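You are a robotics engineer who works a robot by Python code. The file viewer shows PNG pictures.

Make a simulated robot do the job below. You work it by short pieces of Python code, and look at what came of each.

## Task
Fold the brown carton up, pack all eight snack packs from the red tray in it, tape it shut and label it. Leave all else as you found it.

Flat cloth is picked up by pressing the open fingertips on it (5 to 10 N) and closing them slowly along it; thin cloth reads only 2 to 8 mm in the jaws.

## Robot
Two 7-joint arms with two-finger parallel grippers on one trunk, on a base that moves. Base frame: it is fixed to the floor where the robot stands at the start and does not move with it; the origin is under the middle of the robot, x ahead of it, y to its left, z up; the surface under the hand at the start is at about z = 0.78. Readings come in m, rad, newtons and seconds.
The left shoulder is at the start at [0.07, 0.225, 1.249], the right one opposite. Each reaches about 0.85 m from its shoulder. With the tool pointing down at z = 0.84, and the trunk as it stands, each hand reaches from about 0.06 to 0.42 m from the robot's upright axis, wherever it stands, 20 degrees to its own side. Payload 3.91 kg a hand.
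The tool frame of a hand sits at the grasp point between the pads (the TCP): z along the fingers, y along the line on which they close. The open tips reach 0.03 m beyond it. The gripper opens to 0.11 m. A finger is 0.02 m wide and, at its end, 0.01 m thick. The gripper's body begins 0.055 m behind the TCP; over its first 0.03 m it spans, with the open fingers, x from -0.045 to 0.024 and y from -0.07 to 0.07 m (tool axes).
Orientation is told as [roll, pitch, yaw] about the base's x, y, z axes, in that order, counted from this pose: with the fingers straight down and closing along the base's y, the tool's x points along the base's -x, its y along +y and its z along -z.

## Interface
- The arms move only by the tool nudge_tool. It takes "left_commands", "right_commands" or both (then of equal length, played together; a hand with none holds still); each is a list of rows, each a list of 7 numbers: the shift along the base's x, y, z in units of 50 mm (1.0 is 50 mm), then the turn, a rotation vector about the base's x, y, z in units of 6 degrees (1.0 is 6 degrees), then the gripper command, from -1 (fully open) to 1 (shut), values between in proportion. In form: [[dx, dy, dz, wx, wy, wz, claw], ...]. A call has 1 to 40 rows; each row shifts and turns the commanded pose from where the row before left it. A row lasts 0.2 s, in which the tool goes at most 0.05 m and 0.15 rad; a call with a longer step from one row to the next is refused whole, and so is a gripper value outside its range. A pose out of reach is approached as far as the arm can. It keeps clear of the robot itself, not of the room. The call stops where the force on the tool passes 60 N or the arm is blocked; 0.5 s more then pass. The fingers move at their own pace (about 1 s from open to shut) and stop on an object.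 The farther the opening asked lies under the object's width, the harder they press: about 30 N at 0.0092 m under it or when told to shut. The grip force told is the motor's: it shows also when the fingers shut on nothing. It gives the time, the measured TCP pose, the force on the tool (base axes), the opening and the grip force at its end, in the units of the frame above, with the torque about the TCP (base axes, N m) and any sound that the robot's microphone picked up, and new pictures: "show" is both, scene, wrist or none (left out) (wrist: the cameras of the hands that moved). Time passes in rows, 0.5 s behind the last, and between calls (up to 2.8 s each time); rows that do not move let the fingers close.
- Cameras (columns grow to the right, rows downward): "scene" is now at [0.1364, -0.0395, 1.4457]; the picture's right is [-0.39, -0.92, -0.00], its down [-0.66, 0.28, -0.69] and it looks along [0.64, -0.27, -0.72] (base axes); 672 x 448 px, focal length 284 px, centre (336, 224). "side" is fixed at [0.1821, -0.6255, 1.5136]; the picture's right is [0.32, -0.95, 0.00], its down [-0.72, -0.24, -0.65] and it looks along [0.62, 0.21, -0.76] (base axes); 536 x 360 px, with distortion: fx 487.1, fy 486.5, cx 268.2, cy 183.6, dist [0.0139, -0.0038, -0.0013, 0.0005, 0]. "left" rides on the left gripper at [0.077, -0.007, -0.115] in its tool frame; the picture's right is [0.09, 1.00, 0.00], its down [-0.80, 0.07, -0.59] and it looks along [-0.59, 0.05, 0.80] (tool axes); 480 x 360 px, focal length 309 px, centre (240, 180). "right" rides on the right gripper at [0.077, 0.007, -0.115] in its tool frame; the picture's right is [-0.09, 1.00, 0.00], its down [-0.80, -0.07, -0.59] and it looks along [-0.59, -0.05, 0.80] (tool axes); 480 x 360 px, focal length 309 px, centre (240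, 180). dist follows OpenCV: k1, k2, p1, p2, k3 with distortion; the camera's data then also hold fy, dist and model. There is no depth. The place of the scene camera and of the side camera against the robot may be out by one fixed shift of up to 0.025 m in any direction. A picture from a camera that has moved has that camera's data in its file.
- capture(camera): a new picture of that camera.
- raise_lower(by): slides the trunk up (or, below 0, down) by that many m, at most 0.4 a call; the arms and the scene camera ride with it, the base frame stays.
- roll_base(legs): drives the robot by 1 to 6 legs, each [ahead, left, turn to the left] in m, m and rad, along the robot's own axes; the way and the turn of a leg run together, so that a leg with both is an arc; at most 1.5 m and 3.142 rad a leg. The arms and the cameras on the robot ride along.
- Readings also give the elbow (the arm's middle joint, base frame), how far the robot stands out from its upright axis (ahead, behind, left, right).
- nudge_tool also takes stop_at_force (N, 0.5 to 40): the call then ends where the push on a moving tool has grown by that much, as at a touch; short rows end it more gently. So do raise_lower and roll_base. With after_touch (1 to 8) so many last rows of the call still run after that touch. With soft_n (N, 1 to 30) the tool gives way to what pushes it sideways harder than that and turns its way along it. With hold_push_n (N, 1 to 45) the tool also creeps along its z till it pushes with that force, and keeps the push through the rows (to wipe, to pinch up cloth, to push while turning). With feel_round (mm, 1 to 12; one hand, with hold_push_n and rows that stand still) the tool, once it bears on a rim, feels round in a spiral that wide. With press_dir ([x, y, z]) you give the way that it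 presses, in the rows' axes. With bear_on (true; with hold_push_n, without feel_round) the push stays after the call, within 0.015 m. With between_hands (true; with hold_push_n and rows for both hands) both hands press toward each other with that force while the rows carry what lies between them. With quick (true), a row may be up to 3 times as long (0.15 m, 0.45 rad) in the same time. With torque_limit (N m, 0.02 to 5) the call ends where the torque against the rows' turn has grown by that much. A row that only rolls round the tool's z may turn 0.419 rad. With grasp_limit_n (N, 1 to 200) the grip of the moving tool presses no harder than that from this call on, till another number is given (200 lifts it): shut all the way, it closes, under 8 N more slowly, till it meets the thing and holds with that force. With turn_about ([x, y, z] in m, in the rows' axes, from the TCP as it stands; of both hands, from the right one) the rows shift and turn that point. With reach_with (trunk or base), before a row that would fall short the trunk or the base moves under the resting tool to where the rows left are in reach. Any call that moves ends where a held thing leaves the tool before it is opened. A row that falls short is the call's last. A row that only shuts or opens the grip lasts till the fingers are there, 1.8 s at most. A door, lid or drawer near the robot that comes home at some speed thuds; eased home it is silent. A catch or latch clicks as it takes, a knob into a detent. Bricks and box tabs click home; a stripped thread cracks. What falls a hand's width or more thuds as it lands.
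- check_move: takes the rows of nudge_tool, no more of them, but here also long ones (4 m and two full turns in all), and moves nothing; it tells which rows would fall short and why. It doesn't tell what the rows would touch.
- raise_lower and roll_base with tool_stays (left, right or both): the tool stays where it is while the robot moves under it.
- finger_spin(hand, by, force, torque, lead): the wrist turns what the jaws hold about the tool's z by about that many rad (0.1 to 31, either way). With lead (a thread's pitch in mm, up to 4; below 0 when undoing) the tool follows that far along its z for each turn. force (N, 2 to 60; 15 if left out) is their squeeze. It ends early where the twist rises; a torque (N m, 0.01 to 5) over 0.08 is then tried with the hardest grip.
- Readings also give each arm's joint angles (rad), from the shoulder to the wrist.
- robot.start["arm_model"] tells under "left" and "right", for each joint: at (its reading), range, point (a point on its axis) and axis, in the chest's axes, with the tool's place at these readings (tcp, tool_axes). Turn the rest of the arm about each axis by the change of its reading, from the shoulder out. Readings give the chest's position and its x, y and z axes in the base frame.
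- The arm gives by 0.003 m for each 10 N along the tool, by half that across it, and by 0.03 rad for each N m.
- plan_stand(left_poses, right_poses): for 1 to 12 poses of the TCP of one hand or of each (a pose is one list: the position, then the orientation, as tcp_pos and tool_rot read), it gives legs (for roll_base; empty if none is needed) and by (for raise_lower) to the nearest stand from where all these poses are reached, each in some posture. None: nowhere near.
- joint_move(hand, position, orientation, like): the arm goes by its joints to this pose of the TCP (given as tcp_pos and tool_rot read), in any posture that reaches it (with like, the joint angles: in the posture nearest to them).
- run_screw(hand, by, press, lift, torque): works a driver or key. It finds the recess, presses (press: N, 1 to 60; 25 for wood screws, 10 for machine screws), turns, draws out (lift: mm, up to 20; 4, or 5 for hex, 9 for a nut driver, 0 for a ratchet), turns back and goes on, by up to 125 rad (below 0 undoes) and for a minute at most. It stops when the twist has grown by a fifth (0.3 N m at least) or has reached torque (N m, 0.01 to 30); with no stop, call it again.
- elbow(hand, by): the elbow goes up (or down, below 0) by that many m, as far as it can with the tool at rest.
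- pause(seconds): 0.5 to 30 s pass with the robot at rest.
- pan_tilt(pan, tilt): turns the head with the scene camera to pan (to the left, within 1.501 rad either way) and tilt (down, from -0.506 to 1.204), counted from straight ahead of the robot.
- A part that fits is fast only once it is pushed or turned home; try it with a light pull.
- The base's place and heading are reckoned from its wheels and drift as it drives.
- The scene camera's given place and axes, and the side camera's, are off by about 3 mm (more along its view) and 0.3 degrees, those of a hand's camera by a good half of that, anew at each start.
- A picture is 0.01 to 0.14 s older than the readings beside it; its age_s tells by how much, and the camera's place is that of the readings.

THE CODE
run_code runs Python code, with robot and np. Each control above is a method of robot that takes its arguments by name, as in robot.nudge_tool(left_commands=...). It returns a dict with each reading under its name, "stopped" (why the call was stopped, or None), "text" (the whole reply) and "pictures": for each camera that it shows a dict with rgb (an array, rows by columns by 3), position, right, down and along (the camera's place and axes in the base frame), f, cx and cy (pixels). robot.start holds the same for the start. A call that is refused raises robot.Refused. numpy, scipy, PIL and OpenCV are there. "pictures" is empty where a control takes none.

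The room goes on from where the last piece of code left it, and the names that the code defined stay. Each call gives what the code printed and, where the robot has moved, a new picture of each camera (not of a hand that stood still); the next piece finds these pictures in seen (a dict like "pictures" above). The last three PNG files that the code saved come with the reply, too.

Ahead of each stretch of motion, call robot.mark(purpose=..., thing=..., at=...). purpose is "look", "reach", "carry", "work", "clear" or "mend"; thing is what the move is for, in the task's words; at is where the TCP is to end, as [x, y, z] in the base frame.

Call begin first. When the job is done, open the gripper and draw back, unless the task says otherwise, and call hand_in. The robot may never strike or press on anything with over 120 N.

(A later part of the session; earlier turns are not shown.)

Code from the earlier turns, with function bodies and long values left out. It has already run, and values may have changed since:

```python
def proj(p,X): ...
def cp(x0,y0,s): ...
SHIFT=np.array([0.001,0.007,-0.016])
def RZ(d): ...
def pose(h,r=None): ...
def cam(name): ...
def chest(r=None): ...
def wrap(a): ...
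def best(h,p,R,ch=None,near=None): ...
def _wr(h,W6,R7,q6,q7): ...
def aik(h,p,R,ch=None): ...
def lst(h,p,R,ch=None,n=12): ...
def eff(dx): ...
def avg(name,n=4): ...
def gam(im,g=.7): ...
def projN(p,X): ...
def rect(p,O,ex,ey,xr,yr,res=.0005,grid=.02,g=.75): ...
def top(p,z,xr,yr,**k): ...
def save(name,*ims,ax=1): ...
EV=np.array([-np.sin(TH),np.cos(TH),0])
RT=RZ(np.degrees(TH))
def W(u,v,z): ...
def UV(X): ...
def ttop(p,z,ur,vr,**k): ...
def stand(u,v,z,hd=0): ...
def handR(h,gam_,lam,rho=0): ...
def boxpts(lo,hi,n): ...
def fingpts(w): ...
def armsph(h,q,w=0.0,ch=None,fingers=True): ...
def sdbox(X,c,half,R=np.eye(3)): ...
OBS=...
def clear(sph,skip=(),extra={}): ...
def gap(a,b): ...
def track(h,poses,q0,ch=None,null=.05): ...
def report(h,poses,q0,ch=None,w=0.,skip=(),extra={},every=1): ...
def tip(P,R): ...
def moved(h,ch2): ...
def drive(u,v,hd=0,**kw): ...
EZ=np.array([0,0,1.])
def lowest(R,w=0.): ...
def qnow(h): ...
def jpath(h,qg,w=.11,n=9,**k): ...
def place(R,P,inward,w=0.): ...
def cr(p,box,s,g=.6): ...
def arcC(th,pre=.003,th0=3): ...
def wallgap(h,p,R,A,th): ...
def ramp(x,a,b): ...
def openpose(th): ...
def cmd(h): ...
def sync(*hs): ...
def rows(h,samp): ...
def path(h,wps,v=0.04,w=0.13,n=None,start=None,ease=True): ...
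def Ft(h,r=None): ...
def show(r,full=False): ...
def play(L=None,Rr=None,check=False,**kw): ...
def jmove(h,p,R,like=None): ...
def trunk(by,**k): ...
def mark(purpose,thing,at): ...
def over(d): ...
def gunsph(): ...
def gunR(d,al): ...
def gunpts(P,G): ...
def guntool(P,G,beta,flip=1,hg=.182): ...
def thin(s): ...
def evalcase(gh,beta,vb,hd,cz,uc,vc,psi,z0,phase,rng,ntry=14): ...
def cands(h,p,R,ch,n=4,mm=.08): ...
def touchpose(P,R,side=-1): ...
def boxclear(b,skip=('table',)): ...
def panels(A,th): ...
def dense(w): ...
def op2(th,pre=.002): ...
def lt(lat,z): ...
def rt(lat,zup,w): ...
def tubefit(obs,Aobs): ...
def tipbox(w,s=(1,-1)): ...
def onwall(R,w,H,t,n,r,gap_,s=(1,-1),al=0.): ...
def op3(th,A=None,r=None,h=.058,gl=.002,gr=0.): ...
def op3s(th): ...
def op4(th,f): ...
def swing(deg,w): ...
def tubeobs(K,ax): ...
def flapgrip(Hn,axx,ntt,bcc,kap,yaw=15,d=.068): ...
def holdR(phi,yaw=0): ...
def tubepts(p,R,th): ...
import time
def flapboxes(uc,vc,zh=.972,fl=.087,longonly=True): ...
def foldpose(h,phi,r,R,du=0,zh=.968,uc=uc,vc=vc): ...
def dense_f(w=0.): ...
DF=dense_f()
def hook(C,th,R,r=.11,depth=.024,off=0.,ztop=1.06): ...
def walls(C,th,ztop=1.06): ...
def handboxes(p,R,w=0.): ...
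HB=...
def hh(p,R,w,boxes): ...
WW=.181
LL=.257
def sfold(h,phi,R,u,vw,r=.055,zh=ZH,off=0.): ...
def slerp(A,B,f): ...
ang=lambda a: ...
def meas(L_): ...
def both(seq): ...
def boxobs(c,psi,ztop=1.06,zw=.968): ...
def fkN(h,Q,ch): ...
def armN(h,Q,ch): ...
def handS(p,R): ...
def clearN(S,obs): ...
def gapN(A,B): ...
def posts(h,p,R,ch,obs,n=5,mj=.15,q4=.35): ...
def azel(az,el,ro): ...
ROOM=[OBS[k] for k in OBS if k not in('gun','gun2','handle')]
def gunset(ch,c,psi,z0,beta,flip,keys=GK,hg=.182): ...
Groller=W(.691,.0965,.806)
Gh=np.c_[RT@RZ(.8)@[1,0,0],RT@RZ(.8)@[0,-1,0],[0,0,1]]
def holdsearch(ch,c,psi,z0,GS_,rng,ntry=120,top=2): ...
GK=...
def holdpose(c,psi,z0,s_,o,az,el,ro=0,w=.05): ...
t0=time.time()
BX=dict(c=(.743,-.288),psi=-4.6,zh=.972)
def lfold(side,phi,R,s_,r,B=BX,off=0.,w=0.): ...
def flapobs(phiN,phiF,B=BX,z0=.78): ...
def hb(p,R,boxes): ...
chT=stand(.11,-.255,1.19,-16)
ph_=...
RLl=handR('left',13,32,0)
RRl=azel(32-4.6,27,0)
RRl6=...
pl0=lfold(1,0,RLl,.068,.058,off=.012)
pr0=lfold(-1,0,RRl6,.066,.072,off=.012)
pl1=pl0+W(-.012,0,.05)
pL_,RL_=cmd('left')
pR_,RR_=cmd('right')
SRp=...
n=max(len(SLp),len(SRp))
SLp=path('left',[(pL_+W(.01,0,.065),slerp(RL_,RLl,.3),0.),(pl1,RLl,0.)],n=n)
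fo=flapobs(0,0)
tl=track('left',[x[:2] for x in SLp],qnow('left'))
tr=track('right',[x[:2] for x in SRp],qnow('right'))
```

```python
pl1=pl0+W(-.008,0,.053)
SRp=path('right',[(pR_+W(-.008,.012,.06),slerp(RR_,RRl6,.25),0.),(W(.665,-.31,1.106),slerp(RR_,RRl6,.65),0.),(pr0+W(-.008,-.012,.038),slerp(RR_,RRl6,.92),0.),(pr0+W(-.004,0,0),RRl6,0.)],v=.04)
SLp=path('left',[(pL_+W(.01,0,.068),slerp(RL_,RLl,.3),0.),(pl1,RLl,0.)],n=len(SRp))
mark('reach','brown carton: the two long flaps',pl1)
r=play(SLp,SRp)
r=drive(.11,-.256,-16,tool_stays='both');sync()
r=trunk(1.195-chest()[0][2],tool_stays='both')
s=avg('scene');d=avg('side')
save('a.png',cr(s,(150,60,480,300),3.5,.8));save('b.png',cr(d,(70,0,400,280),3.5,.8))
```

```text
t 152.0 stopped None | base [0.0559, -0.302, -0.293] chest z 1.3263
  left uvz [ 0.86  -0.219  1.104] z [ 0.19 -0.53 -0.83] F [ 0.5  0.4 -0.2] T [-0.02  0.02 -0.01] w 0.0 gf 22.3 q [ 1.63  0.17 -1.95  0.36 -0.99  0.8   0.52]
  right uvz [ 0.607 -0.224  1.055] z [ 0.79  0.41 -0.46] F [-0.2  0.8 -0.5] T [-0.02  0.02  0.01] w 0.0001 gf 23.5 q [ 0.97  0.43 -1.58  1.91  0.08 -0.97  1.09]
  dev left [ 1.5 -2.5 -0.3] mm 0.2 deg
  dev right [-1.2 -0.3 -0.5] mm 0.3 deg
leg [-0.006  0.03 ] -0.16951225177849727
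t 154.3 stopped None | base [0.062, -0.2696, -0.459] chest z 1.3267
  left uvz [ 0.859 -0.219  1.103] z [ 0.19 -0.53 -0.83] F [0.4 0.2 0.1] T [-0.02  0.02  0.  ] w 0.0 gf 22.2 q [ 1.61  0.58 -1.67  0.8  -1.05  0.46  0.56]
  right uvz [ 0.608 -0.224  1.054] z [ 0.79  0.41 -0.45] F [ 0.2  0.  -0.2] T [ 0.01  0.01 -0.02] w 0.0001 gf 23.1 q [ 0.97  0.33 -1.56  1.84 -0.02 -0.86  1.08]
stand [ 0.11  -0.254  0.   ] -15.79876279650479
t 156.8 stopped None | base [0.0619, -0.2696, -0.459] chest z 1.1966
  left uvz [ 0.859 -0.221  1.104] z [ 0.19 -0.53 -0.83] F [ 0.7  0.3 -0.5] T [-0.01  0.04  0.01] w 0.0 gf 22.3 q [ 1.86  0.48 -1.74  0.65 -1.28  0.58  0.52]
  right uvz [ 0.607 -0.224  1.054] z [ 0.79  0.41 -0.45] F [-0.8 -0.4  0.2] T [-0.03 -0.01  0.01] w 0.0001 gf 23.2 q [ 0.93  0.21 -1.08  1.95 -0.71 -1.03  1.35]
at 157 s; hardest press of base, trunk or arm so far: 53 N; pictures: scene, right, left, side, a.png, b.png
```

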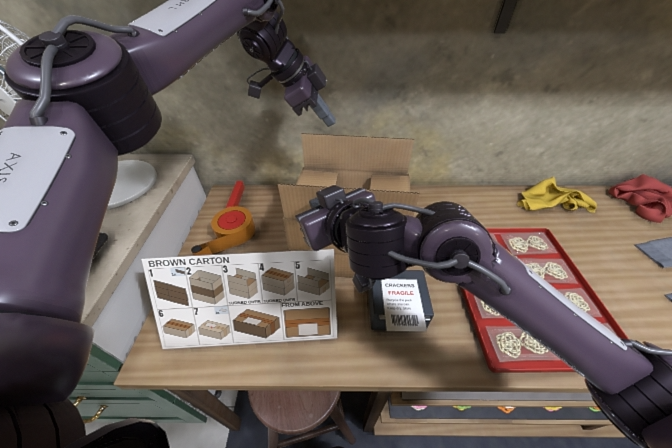

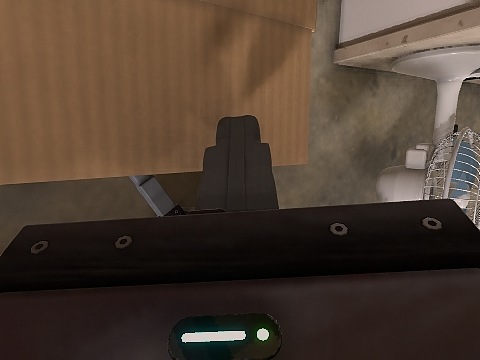

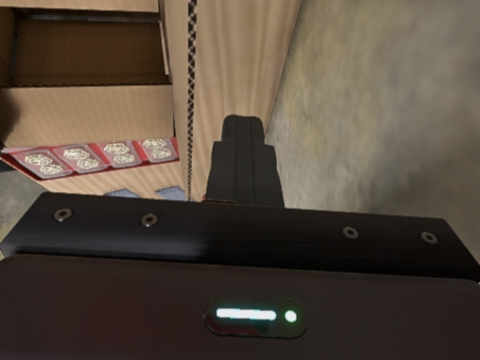

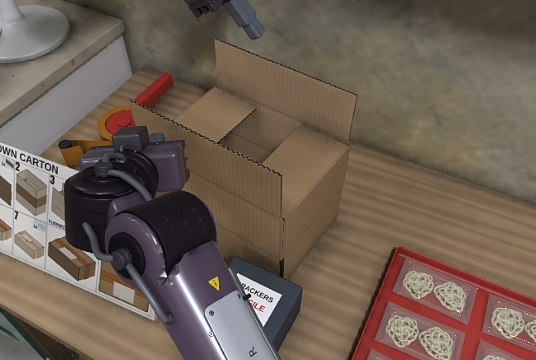

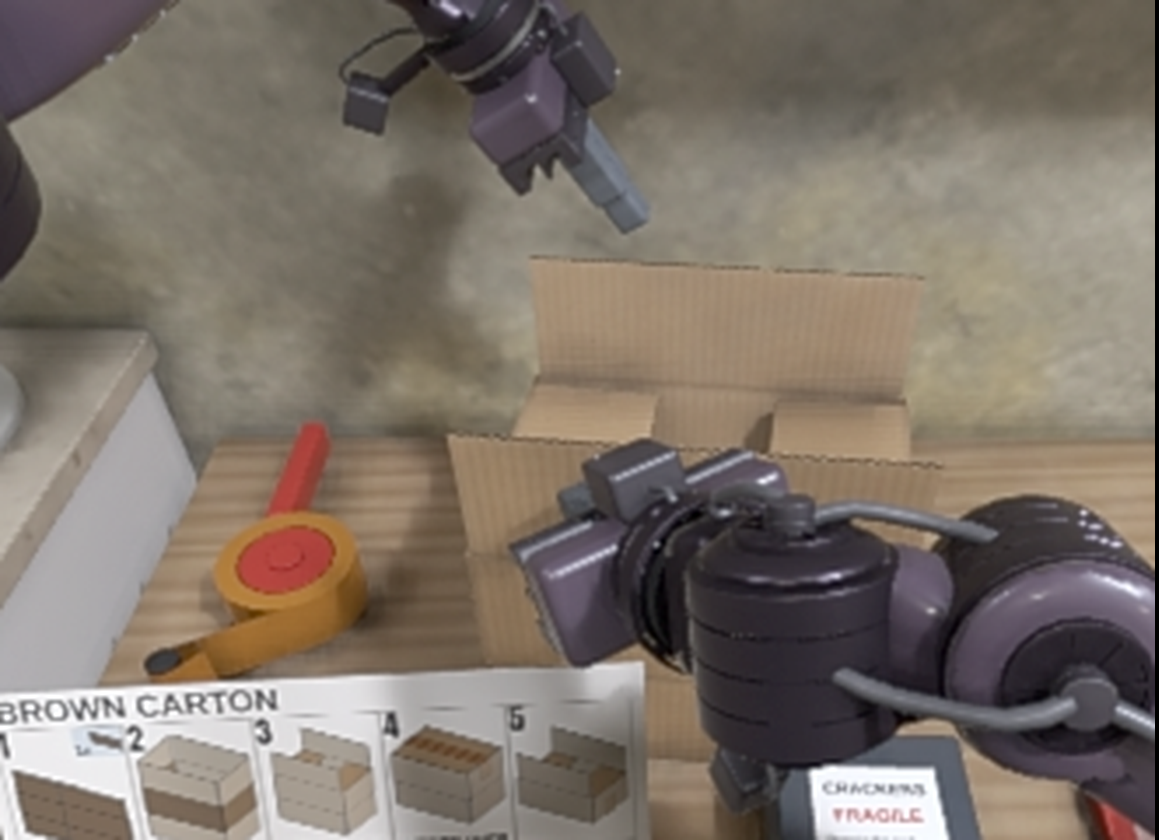

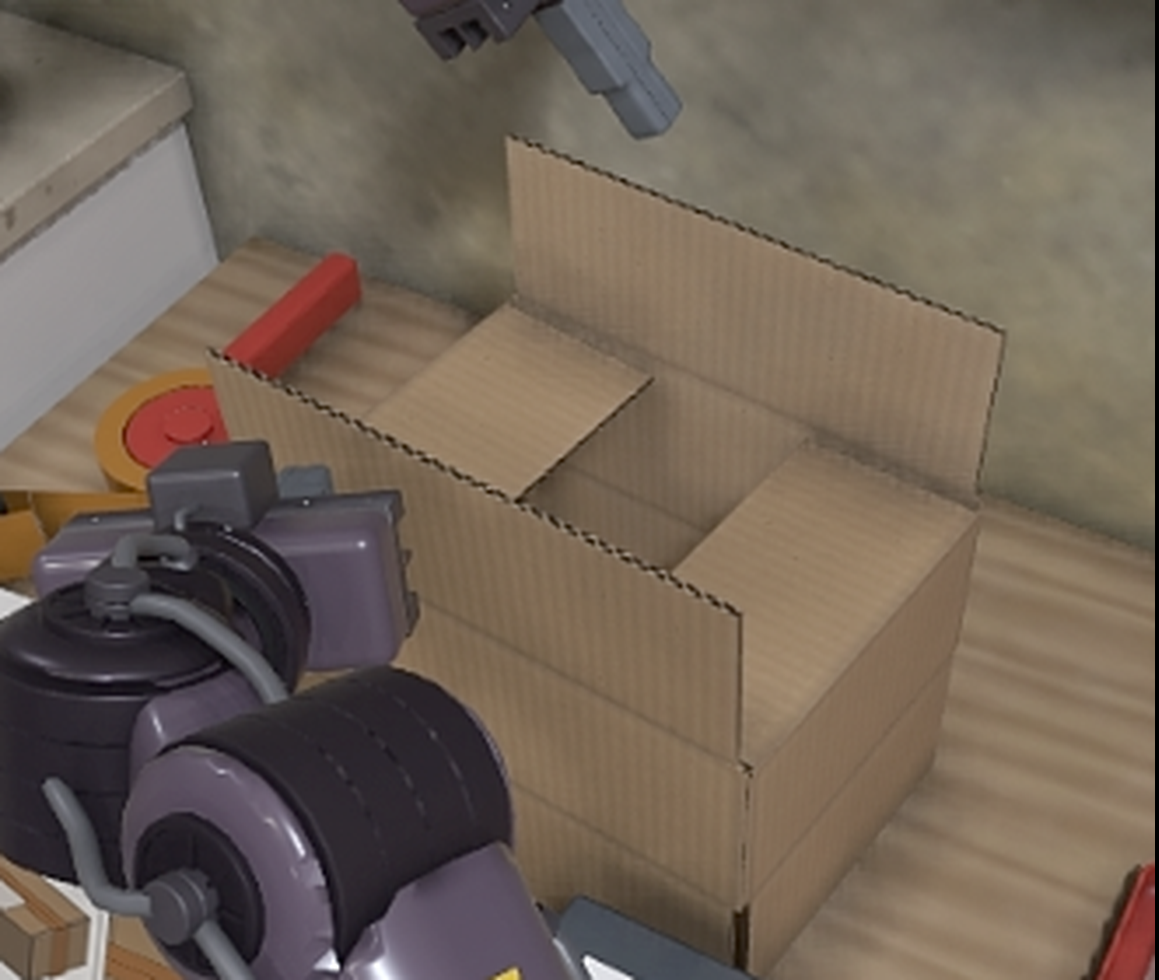

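```python
a_=cp(150,60,3.5);b_=cp(70,0,3.5)
Q=meas((('A',(447,434),(208,350),1.06),('B',(530,258),(509,136),1.06),('C',(924,277),(1004,330),1.06),('D',(943,465),(741,614),1.06),('Dh',None,(748,770),.971),('Ch',(907,392),(979,497),.971),('Bh',(540,375),(516,299),.971),('Ah',(466,552),None,.971)))
print('centre',(Q['A']+Q['B']+Q['C']+Q['D'])/4,'long',ang(Q['A']-Q['D']),ang(Q['B']-Q['C']),'short',ang(Q['C']-Q['D']),ang(Q['B']-Q['A']),SHIFT)
p,R=pose('left');print((proj(d,p+.03*R[:,2])+.5-[70,0])*3.5,(proj(s,p+.03*R[:,2])+.5-[150,60])*3.5)
l=cam('left');print([ (k,proj(l,W(*Q[k])).round()) for k in('C','Ch','Dh')])
rr=cam('right');print([ (k,proj(rr,W(*Q[k])).round()) for k in('A','Ah')])
```

```text
A [ 0.66  -0.149  1.06 ] [ 0.663 -0.149  1.06 ] [ 0.665 -0.147  1.057]
B [ 0.844 -0.171  1.06 ] [ 0.847 -0.172  1.06 ] [ 0.85  -0.17   1.058]
C [ 0.825 -0.42   1.06 ] [ 0.827 -0.421  1.06 ] [ 0.828 -0.421  1.059]
D [ 0.641 -0.399  1.06 ] [ 0.641 -0.4    1.06 ] [ 0.642 -0.4    1.059]
Dh [ 0.643 -0.404  0.971] 
Ch [ 0.829 -0.426  0.971] [ 0.824 -0.424  0.971] [ 0.821 -0.425  0.976]
Bh [ 0.844 -0.17   0.971] [ 0.842 -0.17   0.971] [ 0.842 -0.171  0.972]
Ah [ 0.664 -0.146  0.971] 
centre [ 0.744 -0.285  1.06 ] long 85.32804704711306 85.56347562458915 short -6.4384528106384336 -6.933652945986823 [ 0.001  0.007 -0.016]
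[651.185 117.853] [632.116 215.472]
[('C', array([189., 211.])), ('Ch', array([180., 141.])), ('Dh', array([  3., 154.]))]
[('A', array([298., 161.])), ('Ah', array([305.,  29.]))]
at 157 s; hardest press of base, trunk or arm so far: 53 N; pictures: none, as the robot has not moved
```

```python
BX=dict(c=(.744,-.286),psi=-4.6,zh=.972)
sL,sR=.054,.068
pl0=lfold(1,0,RLl,sL,.060,BX,off=.008);pr0=lfold(-1,0,RRl6,sR,.070,BX,off=.008)
SLp=path('left',[(pl0,RLl,0.)],n=3);SRp=path('right',[(pr0,RRl6,0.)],n=3)
for phi in(0,8,18,28,38,48):
    SLp.append((lfold(1,phi,RLl,sL,.060,BX),RLl,1.));SRp.append((lfold(-1,phi,RRl6,sR,.070,BX),RRl6,1.))
mark('work','brown carton: fold the long flaps',SLp[-1][0])
r=play(SLp,SRp)
s=avg('scene');d=avg('side')
save('a.png',cr(s,(150,60,480,300),3.5,.8));save('b.png',cr(d,(70,0,400,280),3.5,.8))
```

```text
t 159.1 stopped None | base [0.0619, -0.2696, -0.459] chest z 1.1961
  left uvz [ 0.801 -0.22   1.045] z [ 0.21 -0.53 -0.82] F [8.8 1.2 0.6] T [ 0.07 -0.23  0.07] w 0.0 gf 22.5 q [ 1.72  0.81 -1.58  1.25 -1.14  0.33  0.76]
  right uvz [ 0.683 -0.225  1.041] z [ 0.79  0.41 -0.45] F [-6.   0.8  1.2] T [0.02 0.12 0.03] w 0.0001 gf 23.0 q [ 1.01  0.16 -1.11  1.68 -0.58 -0.86  1.21]
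  dev left [2.7 3.3 0. ] mm 0.9 deg
  dev right [-0.5  0.6  0.9] mm 0.2 deg
at 159 s; hardest press of base, trunk or arm so far: 53 N; pictures: scene, right, left, side, a.png, b.png
```

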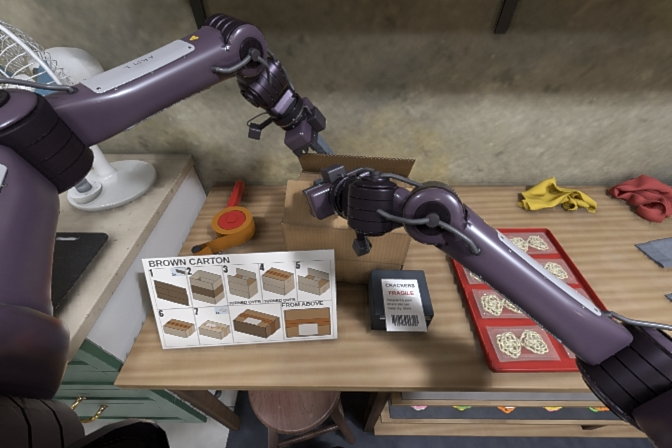

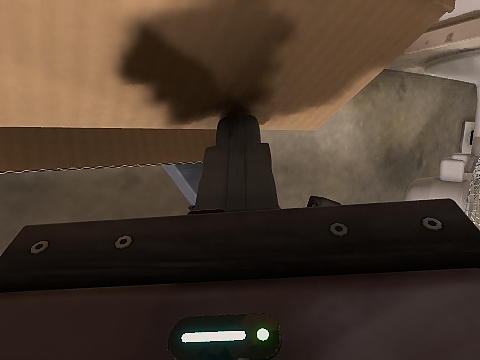

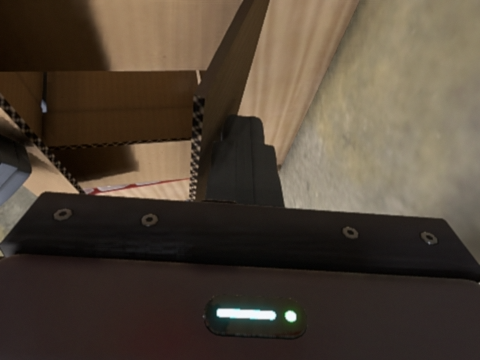

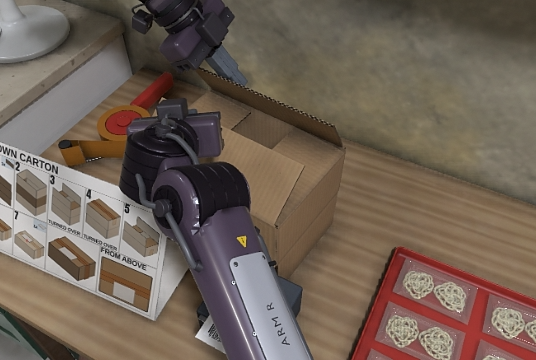

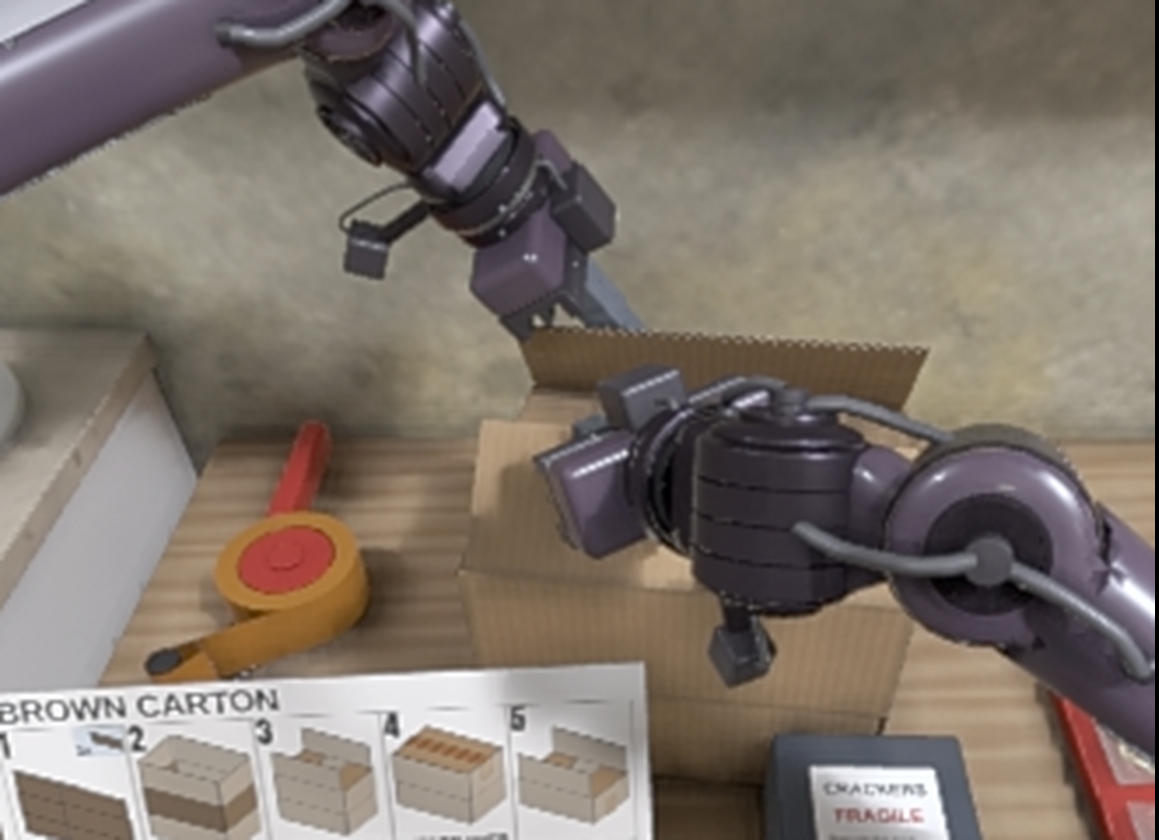

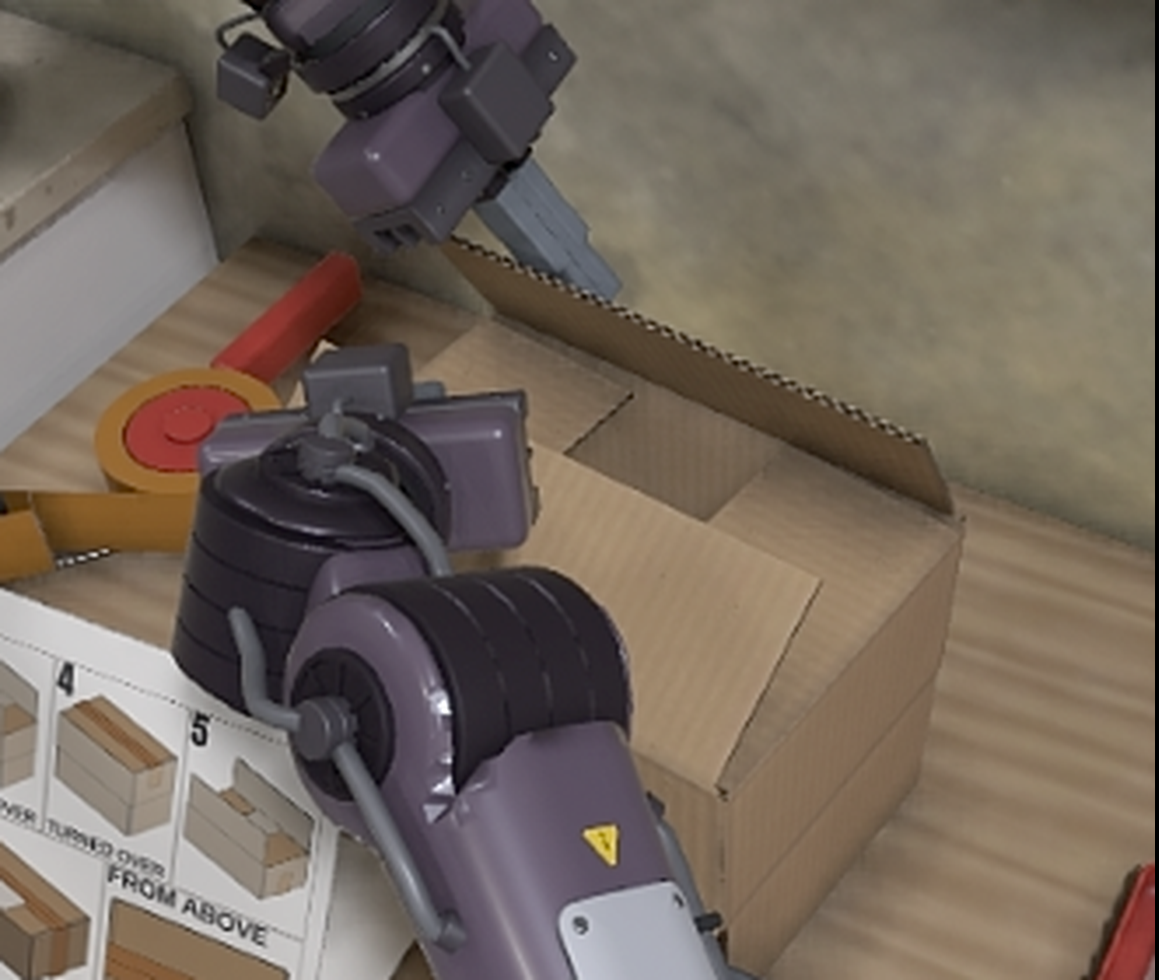

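```python
Q=meas((('Dh',None,(724,795),.971),('Ch',(903,412),(960,520),.971),('Bh',(533,386),(492,313),.971),('Ah',(461,571),None,.971),('nearTipR',None,(822,579),1.02),('farTipR',(929,350),(927,443),1.04),('Cb',None,(920,780),.78),('Dl',(886,720),(730,935),.87),('nearTipL',(483,421),None,1.02)))
print('ang',ang(Q['Ah']-Q['Dh']),ang(Q['Bh']-Q['Ch']),ang(Q['Ch']-Q['Dh']),ang(Q['Bh']-Q['Ah']))
r=show(robot.pause(seconds=.6))
```

```text
Dh [ 0.628 -0.402  0.971] 
Ch [ 0.806 -0.419  0.971] [ 0.807 -0.422  0.971] [ 0.811 -0.421  0.967]
Bh [ 0.83  -0.166  0.971] [ 0.828 -0.166  0.971] [ 0.826 -0.167  0.973]
Ah [ 0.649 -0.145  0.971] 
nearTipR [ 0.704 -0.403  1.02 ] 
farTipR [ 0.775 -0.418  1.04 ] [ 0.772 -0.414  1.04 ] [ 0.767 -0.416  1.045]
Cb [ 0.807 -0.424  0.78 ] 
Dl [ 0.624 -0.4    0.87 ] [ 0.63  -0.405  0.87 ] [ 0.635 -0.403  0.858]
nearTipL [ 0.725 -0.153  1.02 ] 
ang 85.37446722450628 84.92013532505203 -6.059348578482692 -6.699879510404625
t 159.7 stopped None | base [0.0619, -0.2696, -0.459] chest z 1.196
  left uvz [ 0.801 -0.219  1.046] z [ 0.2  -0.53 -0.82] F [7.6 1.1 0. ] T [ 0.09 -0.2   0.08] w 0.0 gf 22.6 q [ 1.72  0.81 -1.58  1.25 -1.14  0.33  0.76]
  right uvz [ 0.682 -0.224  1.041] z [ 0.79  0.41 -0.45] F [-6.   0.7  0.7] T [0.02 0.11 0.04] w 0.0001 gf 23.4 q [ 1.01  0.16 -1.11  1.69 -0.57 -0.86  1.21]
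at 160 s; hardest press of base, trunk or arm so far: 53 N; pictures: scene, side
```

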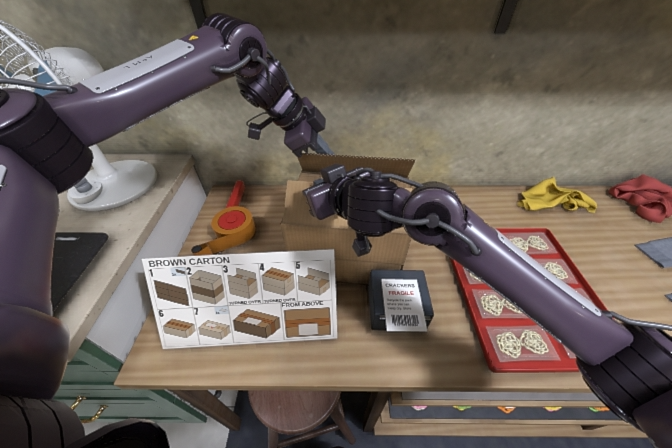

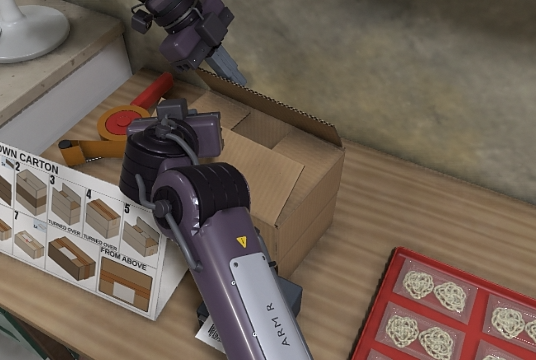

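```python
SLp=[];SRp=[]
for pl,pr,uc_ in((33,56,.733),(38,57,.739),(46,59,.743),(56,63,.745),(66,69,.745),(76,76,.745),(84,82,.745)):
    B_=dict(c=(uc_,-.284),psi=-4.7,zh=.972)
    SLp.append((lfold(1,pl,RLl,sL-.002,.054,B_),RLl,1.));SRp.append((lfold(-1,pr,RRl6,sR-.002,.078,B_),RRl6,1.))
    print(UV(SLp[-1][0]),UV(SRp[-1][0]))
mark('work','brown carton: fold the long flaps',SLp[-1][0])
r=play(SLp,SRp)
s=avg('scene');d=avg('side')
save('a.png',cr(s,(220,110,480,300),4.5,.8));save('b.png',cr(d,(130,50,380,290),4,.8))
```

```text
[ 0.805 -0.224  1.047] [ 0.686 -0.226  1.038]
[ 0.807 -0.224  1.046] [ 0.693 -0.226  1.037]
[ 0.804 -0.223  1.042] [ 0.699 -0.226  1.035]
[ 0.798 -0.223  1.037] [ 0.704 -0.227  1.031]
[ 0.791 -0.222  1.029] [ 0.709 -0.227  1.024]
[ 0.785 -0.222  1.02 ] [ 0.713 -0.228  1.015]
[ 0.781 -0.221  1.012] [ 0.716 -0.228  1.007]
t 161.5 stopped None | base [0.0618, -0.2696, -0.459] chest z 1.1965
  left uvz [ 0.784 -0.219  1.02 ] z [ 0.21 -0.54 -0.82] F [ 8.1  0.8 11.3] T [-0.06 -0.24  0.1 ] w 0.0 gf 22.6 q [ 1.66  0.88 -1.58  1.36 -1.07  0.29  0.79]
  right uvz [ 0.712 -0.227  1.009] z [ 0.79  0.41 -0.45] F [-9.3 -1.   3.8] T [ 0.06 -0.03 -0.02] w 0.0001 gf 22.7 q [ 1.01  0.14 -1.18  1.54 -0.44 -0.74  1.11]
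  dev left [2.4 2.7 7.1] mm 1.4 deg
  dev right [-4.1  0.4  1.9] mm 0.5 deg
at 161 s; hardest press of base, trunk or arm so far: 53 N; pictures: scene, right, left, side, a.png, b.png
```

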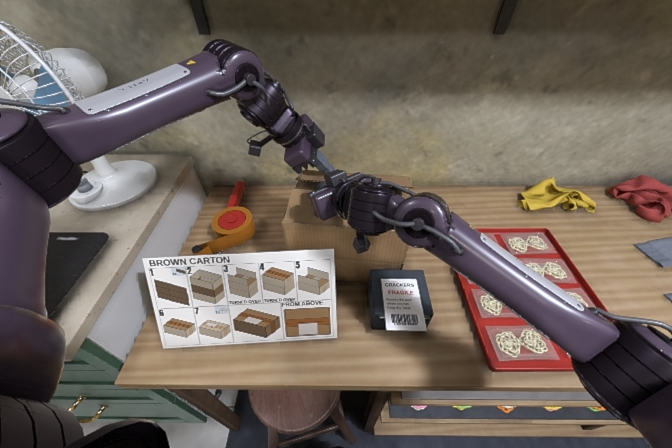

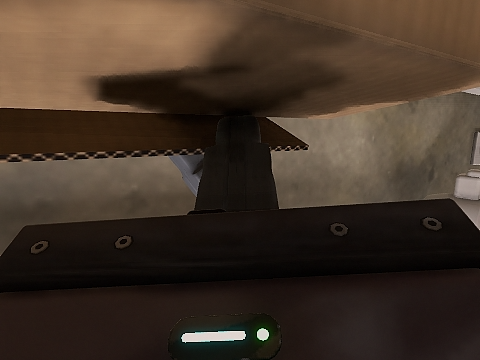

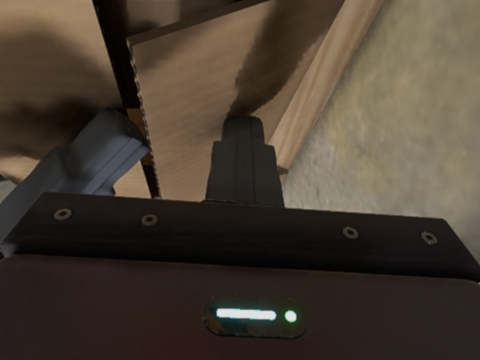

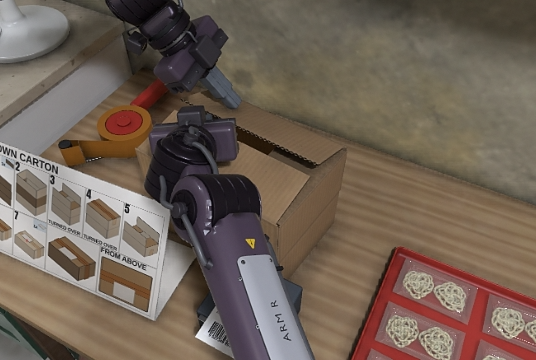

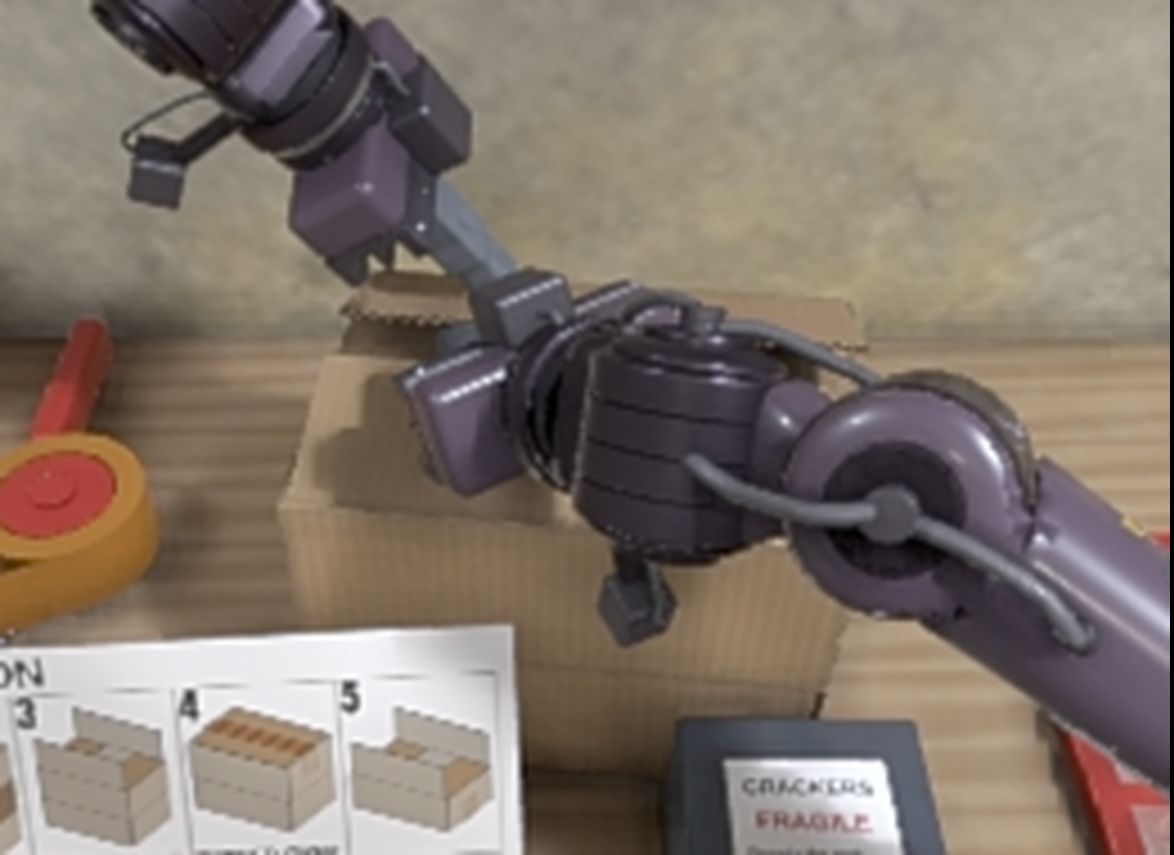

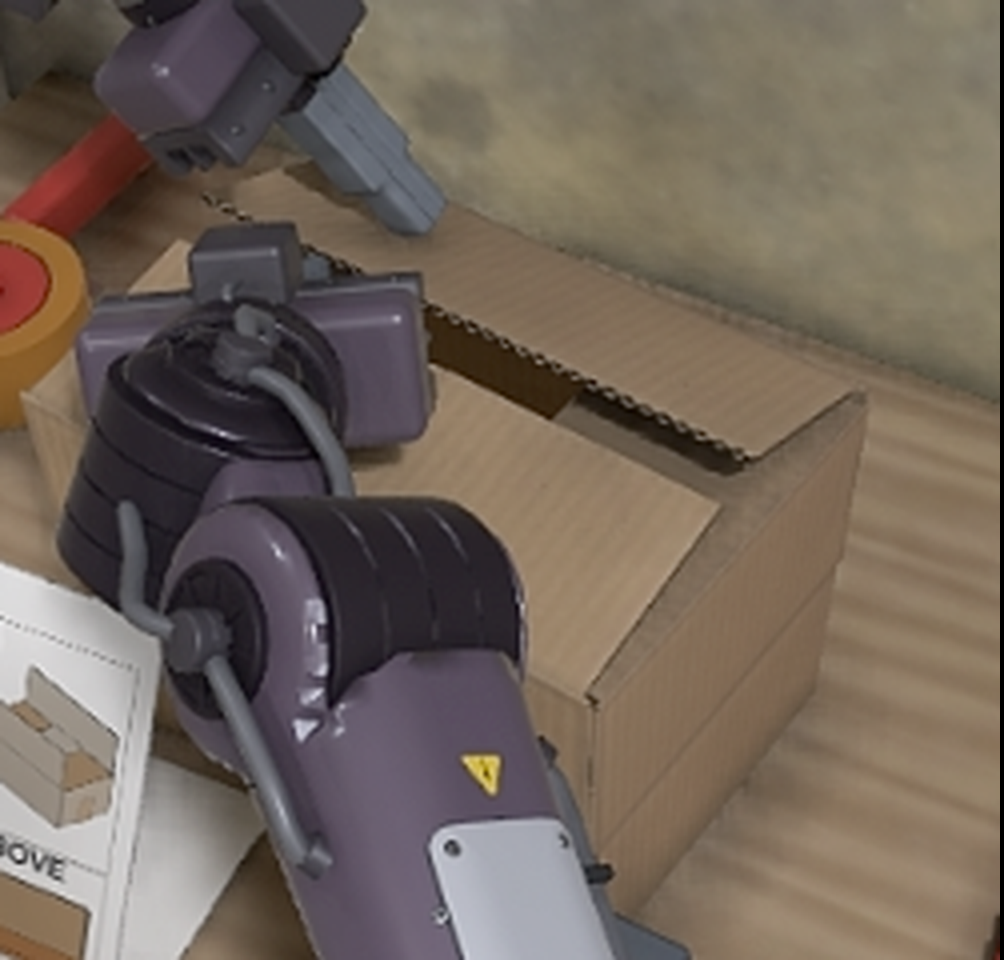

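```python
a_=cp(220,110,4.5);b_=cp(130,50,4)
Q=meas((('Dh',None,(592,700),.971),('Ch',(851,300),(860,393),.971),('Bh',(372,276),(283,170),.971),('Ah',(280,503),(24,392),.971),('nearTipR',None,(718,507),.985),('farTipR',None,(750,459),1.0),('farTipL',(343,311),(203,197),1.0),('nearTipL',(328,356),(178,239),.985),('Cb',None,(815,690),.78)))
print('ang',ang(Q['Ah']-Q['Dh']),ang(Q['Bh']-Q['Ch']),ang(Q['Ch']-Q['Dh']),ang(Q['Bh']-Q['Ah']))
for h in('left','right'):
    p,R=pose(h);print(h,UV(p+.03*R[:,2]),'lowest',UV(p+lowest(R)))
p,R=pose('right');F=(DF@R.T+p)@RT;print(F[F[:,0].argmax()])
l=avg('left');rr=avg('right')
save('a.png',cr(l,(20,20,320,220),4,.5));save('b.png',cr(rr,(120,40,360,220),4,.5))
```

```text
Dh [ 0.632 -0.402  0.971] 
Ch [ 0.81  -0.424  0.971] [ 0.808 -0.423  0.971] [ 0.806 -0.423  0.973]
Bh [ 0.826 -0.168  0.971] [ 0.813 -0.156  0.971] [ 0.79  -0.174  0.996]
Ah [ 0.652 -0.146  0.971] [ 0.655 -0.144  0.971] [ 0.654 -0.145  0.97 ]
nearTipR [ 0.718 -0.405  0.985] 
farTipR [ 0.731 -0.41   1.   ] 
farTipL [ 0.755 -0.164  1.   ] [ 0.755 -0.161  1.   ] [ 0.75  -0.165  1.005]
nearTipL [ 0.739 -0.157  0.985] [ 0.743 -0.155  0.985] [ 0.74  -0.157  0.986]
Cb [ 0.809 -0.425  0.78 ] 
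ang 85.24933233986813 87.71385294552914 -7.01245617882708 -5.809861979751338
left [ 0.79  -0.235  0.995] lowest [ 0.781 -0.227  0.987]
right [ 0.736 -0.215  0.995] lowest [ 0.727 -0.208  0.985]
[ 0.745 -0.221  1.005]
at 161 s; hardest press of base, trunk or arm so far: 53 N; pictures: a.png, b.png
```

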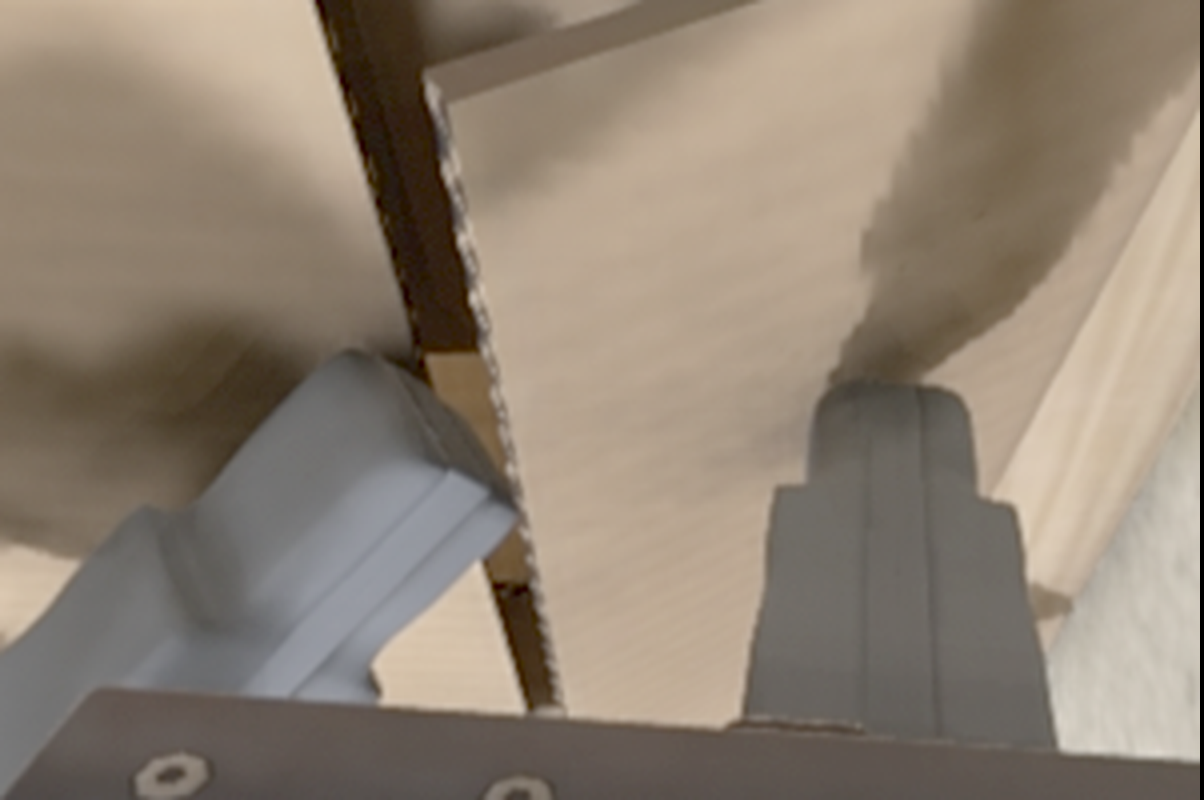

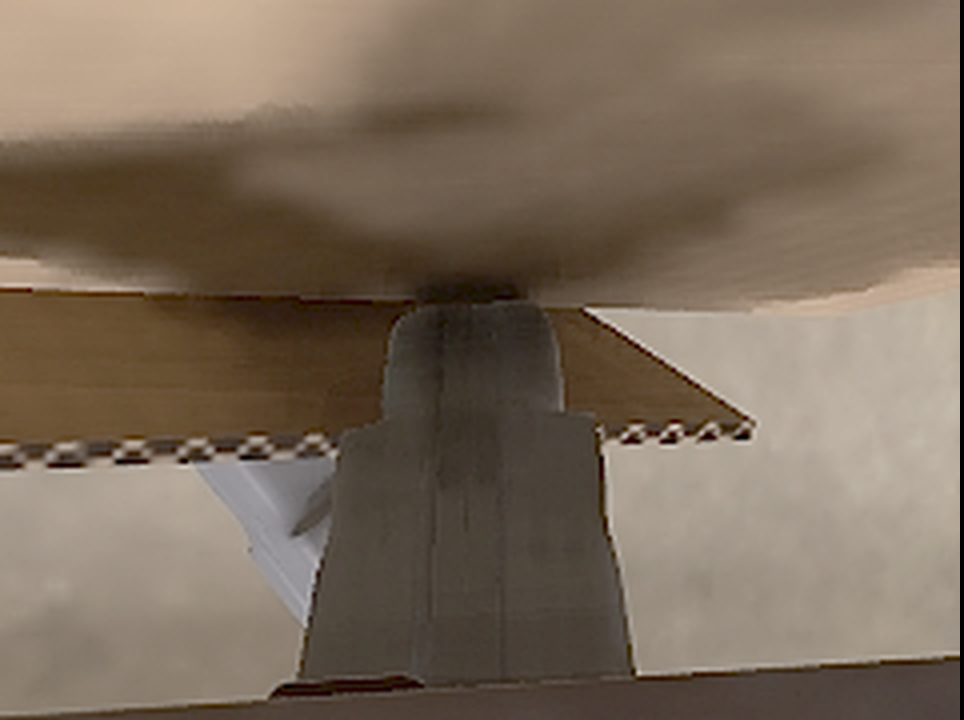

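```python
BX=dict(c=(.7305,-.2845),psi=-4.7,zh=.972)
pl,_=cmd('left');pr,_=cmd('right')
print(UV(lfold(1,90,RLl,sL,.044,BX)),UV(lfold(-1,90,RRl6,sR,.074,BX)))
SLp=[(pl+W(.002,0,.002),RLl,1.),(pl+W(.002,0,0),RLl,1.),(pl+W(0,0,-.005),RLl,1.),(pl+W(-.001,0,-.009),RLl,1.),(pl+W(-.001,0,-.011),RLl,1.)]
SRp=[(pr+W(-.009,0,.002),RRl6,1.),(pr+W(-.016,0,.002),RRl6,1.),(pr+W(-.016,0,0),RRl6,1.),(pr+W(-.016,0,-.004),RRl6,1.),(pr+W(-.016,0,-.009),RRl6,1.)]
print(UV(SLp[-1][0]),UV(SRp[-1][0]))
mark('mend','brown carton: free the far flap and press both flat',SLp[-1][0])
r=play(SLp+[SLp[-1]]*2,SRp+[SRp[-1]]*2)
s=avg('scene');d=avg('side');l=avg('left')
save('a.png',cr(s,(220,110,480,300),4.5,.8));save('b.png',cr(d,(130,50,380,290),4,.8));save('c.png',cr(l,(20,0,400,220),3,.5))
```

```text
[ 0.775 -0.221  1.006] [ 0.7   -0.226  0.997]
[ 0.78  -0.221  1.001] [ 0.7   -0.228  0.998]
t 162.9 stopped None | base [0.0619, -0.2696, -0.459] chest z 1.1941
  left uvz [ 0.78  -0.218  1.005] z [ 0.2  -0.54 -0.82] F [0.7 0.5 6.7] T [-0.06 -0.03  0.03] w 0.0 gf 22.3 q [ 1.64  0.88 -1.58  1.38 -1.06  0.28  0.79]
  right uvz [ 0.7   -0.228  1.001] z [ 0.8   0.41 -0.45] F [-0.5  0.2  4.1] T [ 0.04 -0.06  0.02] w 0.0001 gf 23.1 q [ 1.01  0.18 -1.21  1.6  -0.41 -0.76  1.13]
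  dev left [-0.2  3.1  3.9] mm 0.6 deg
  dev right [-0.2  0.   3.6] mm 0.6 deg
at 163 s; hardest press of base, trunk or arm so far: 53 N; pictures: scene, right, left, side, a.png, b.png, c.png
```

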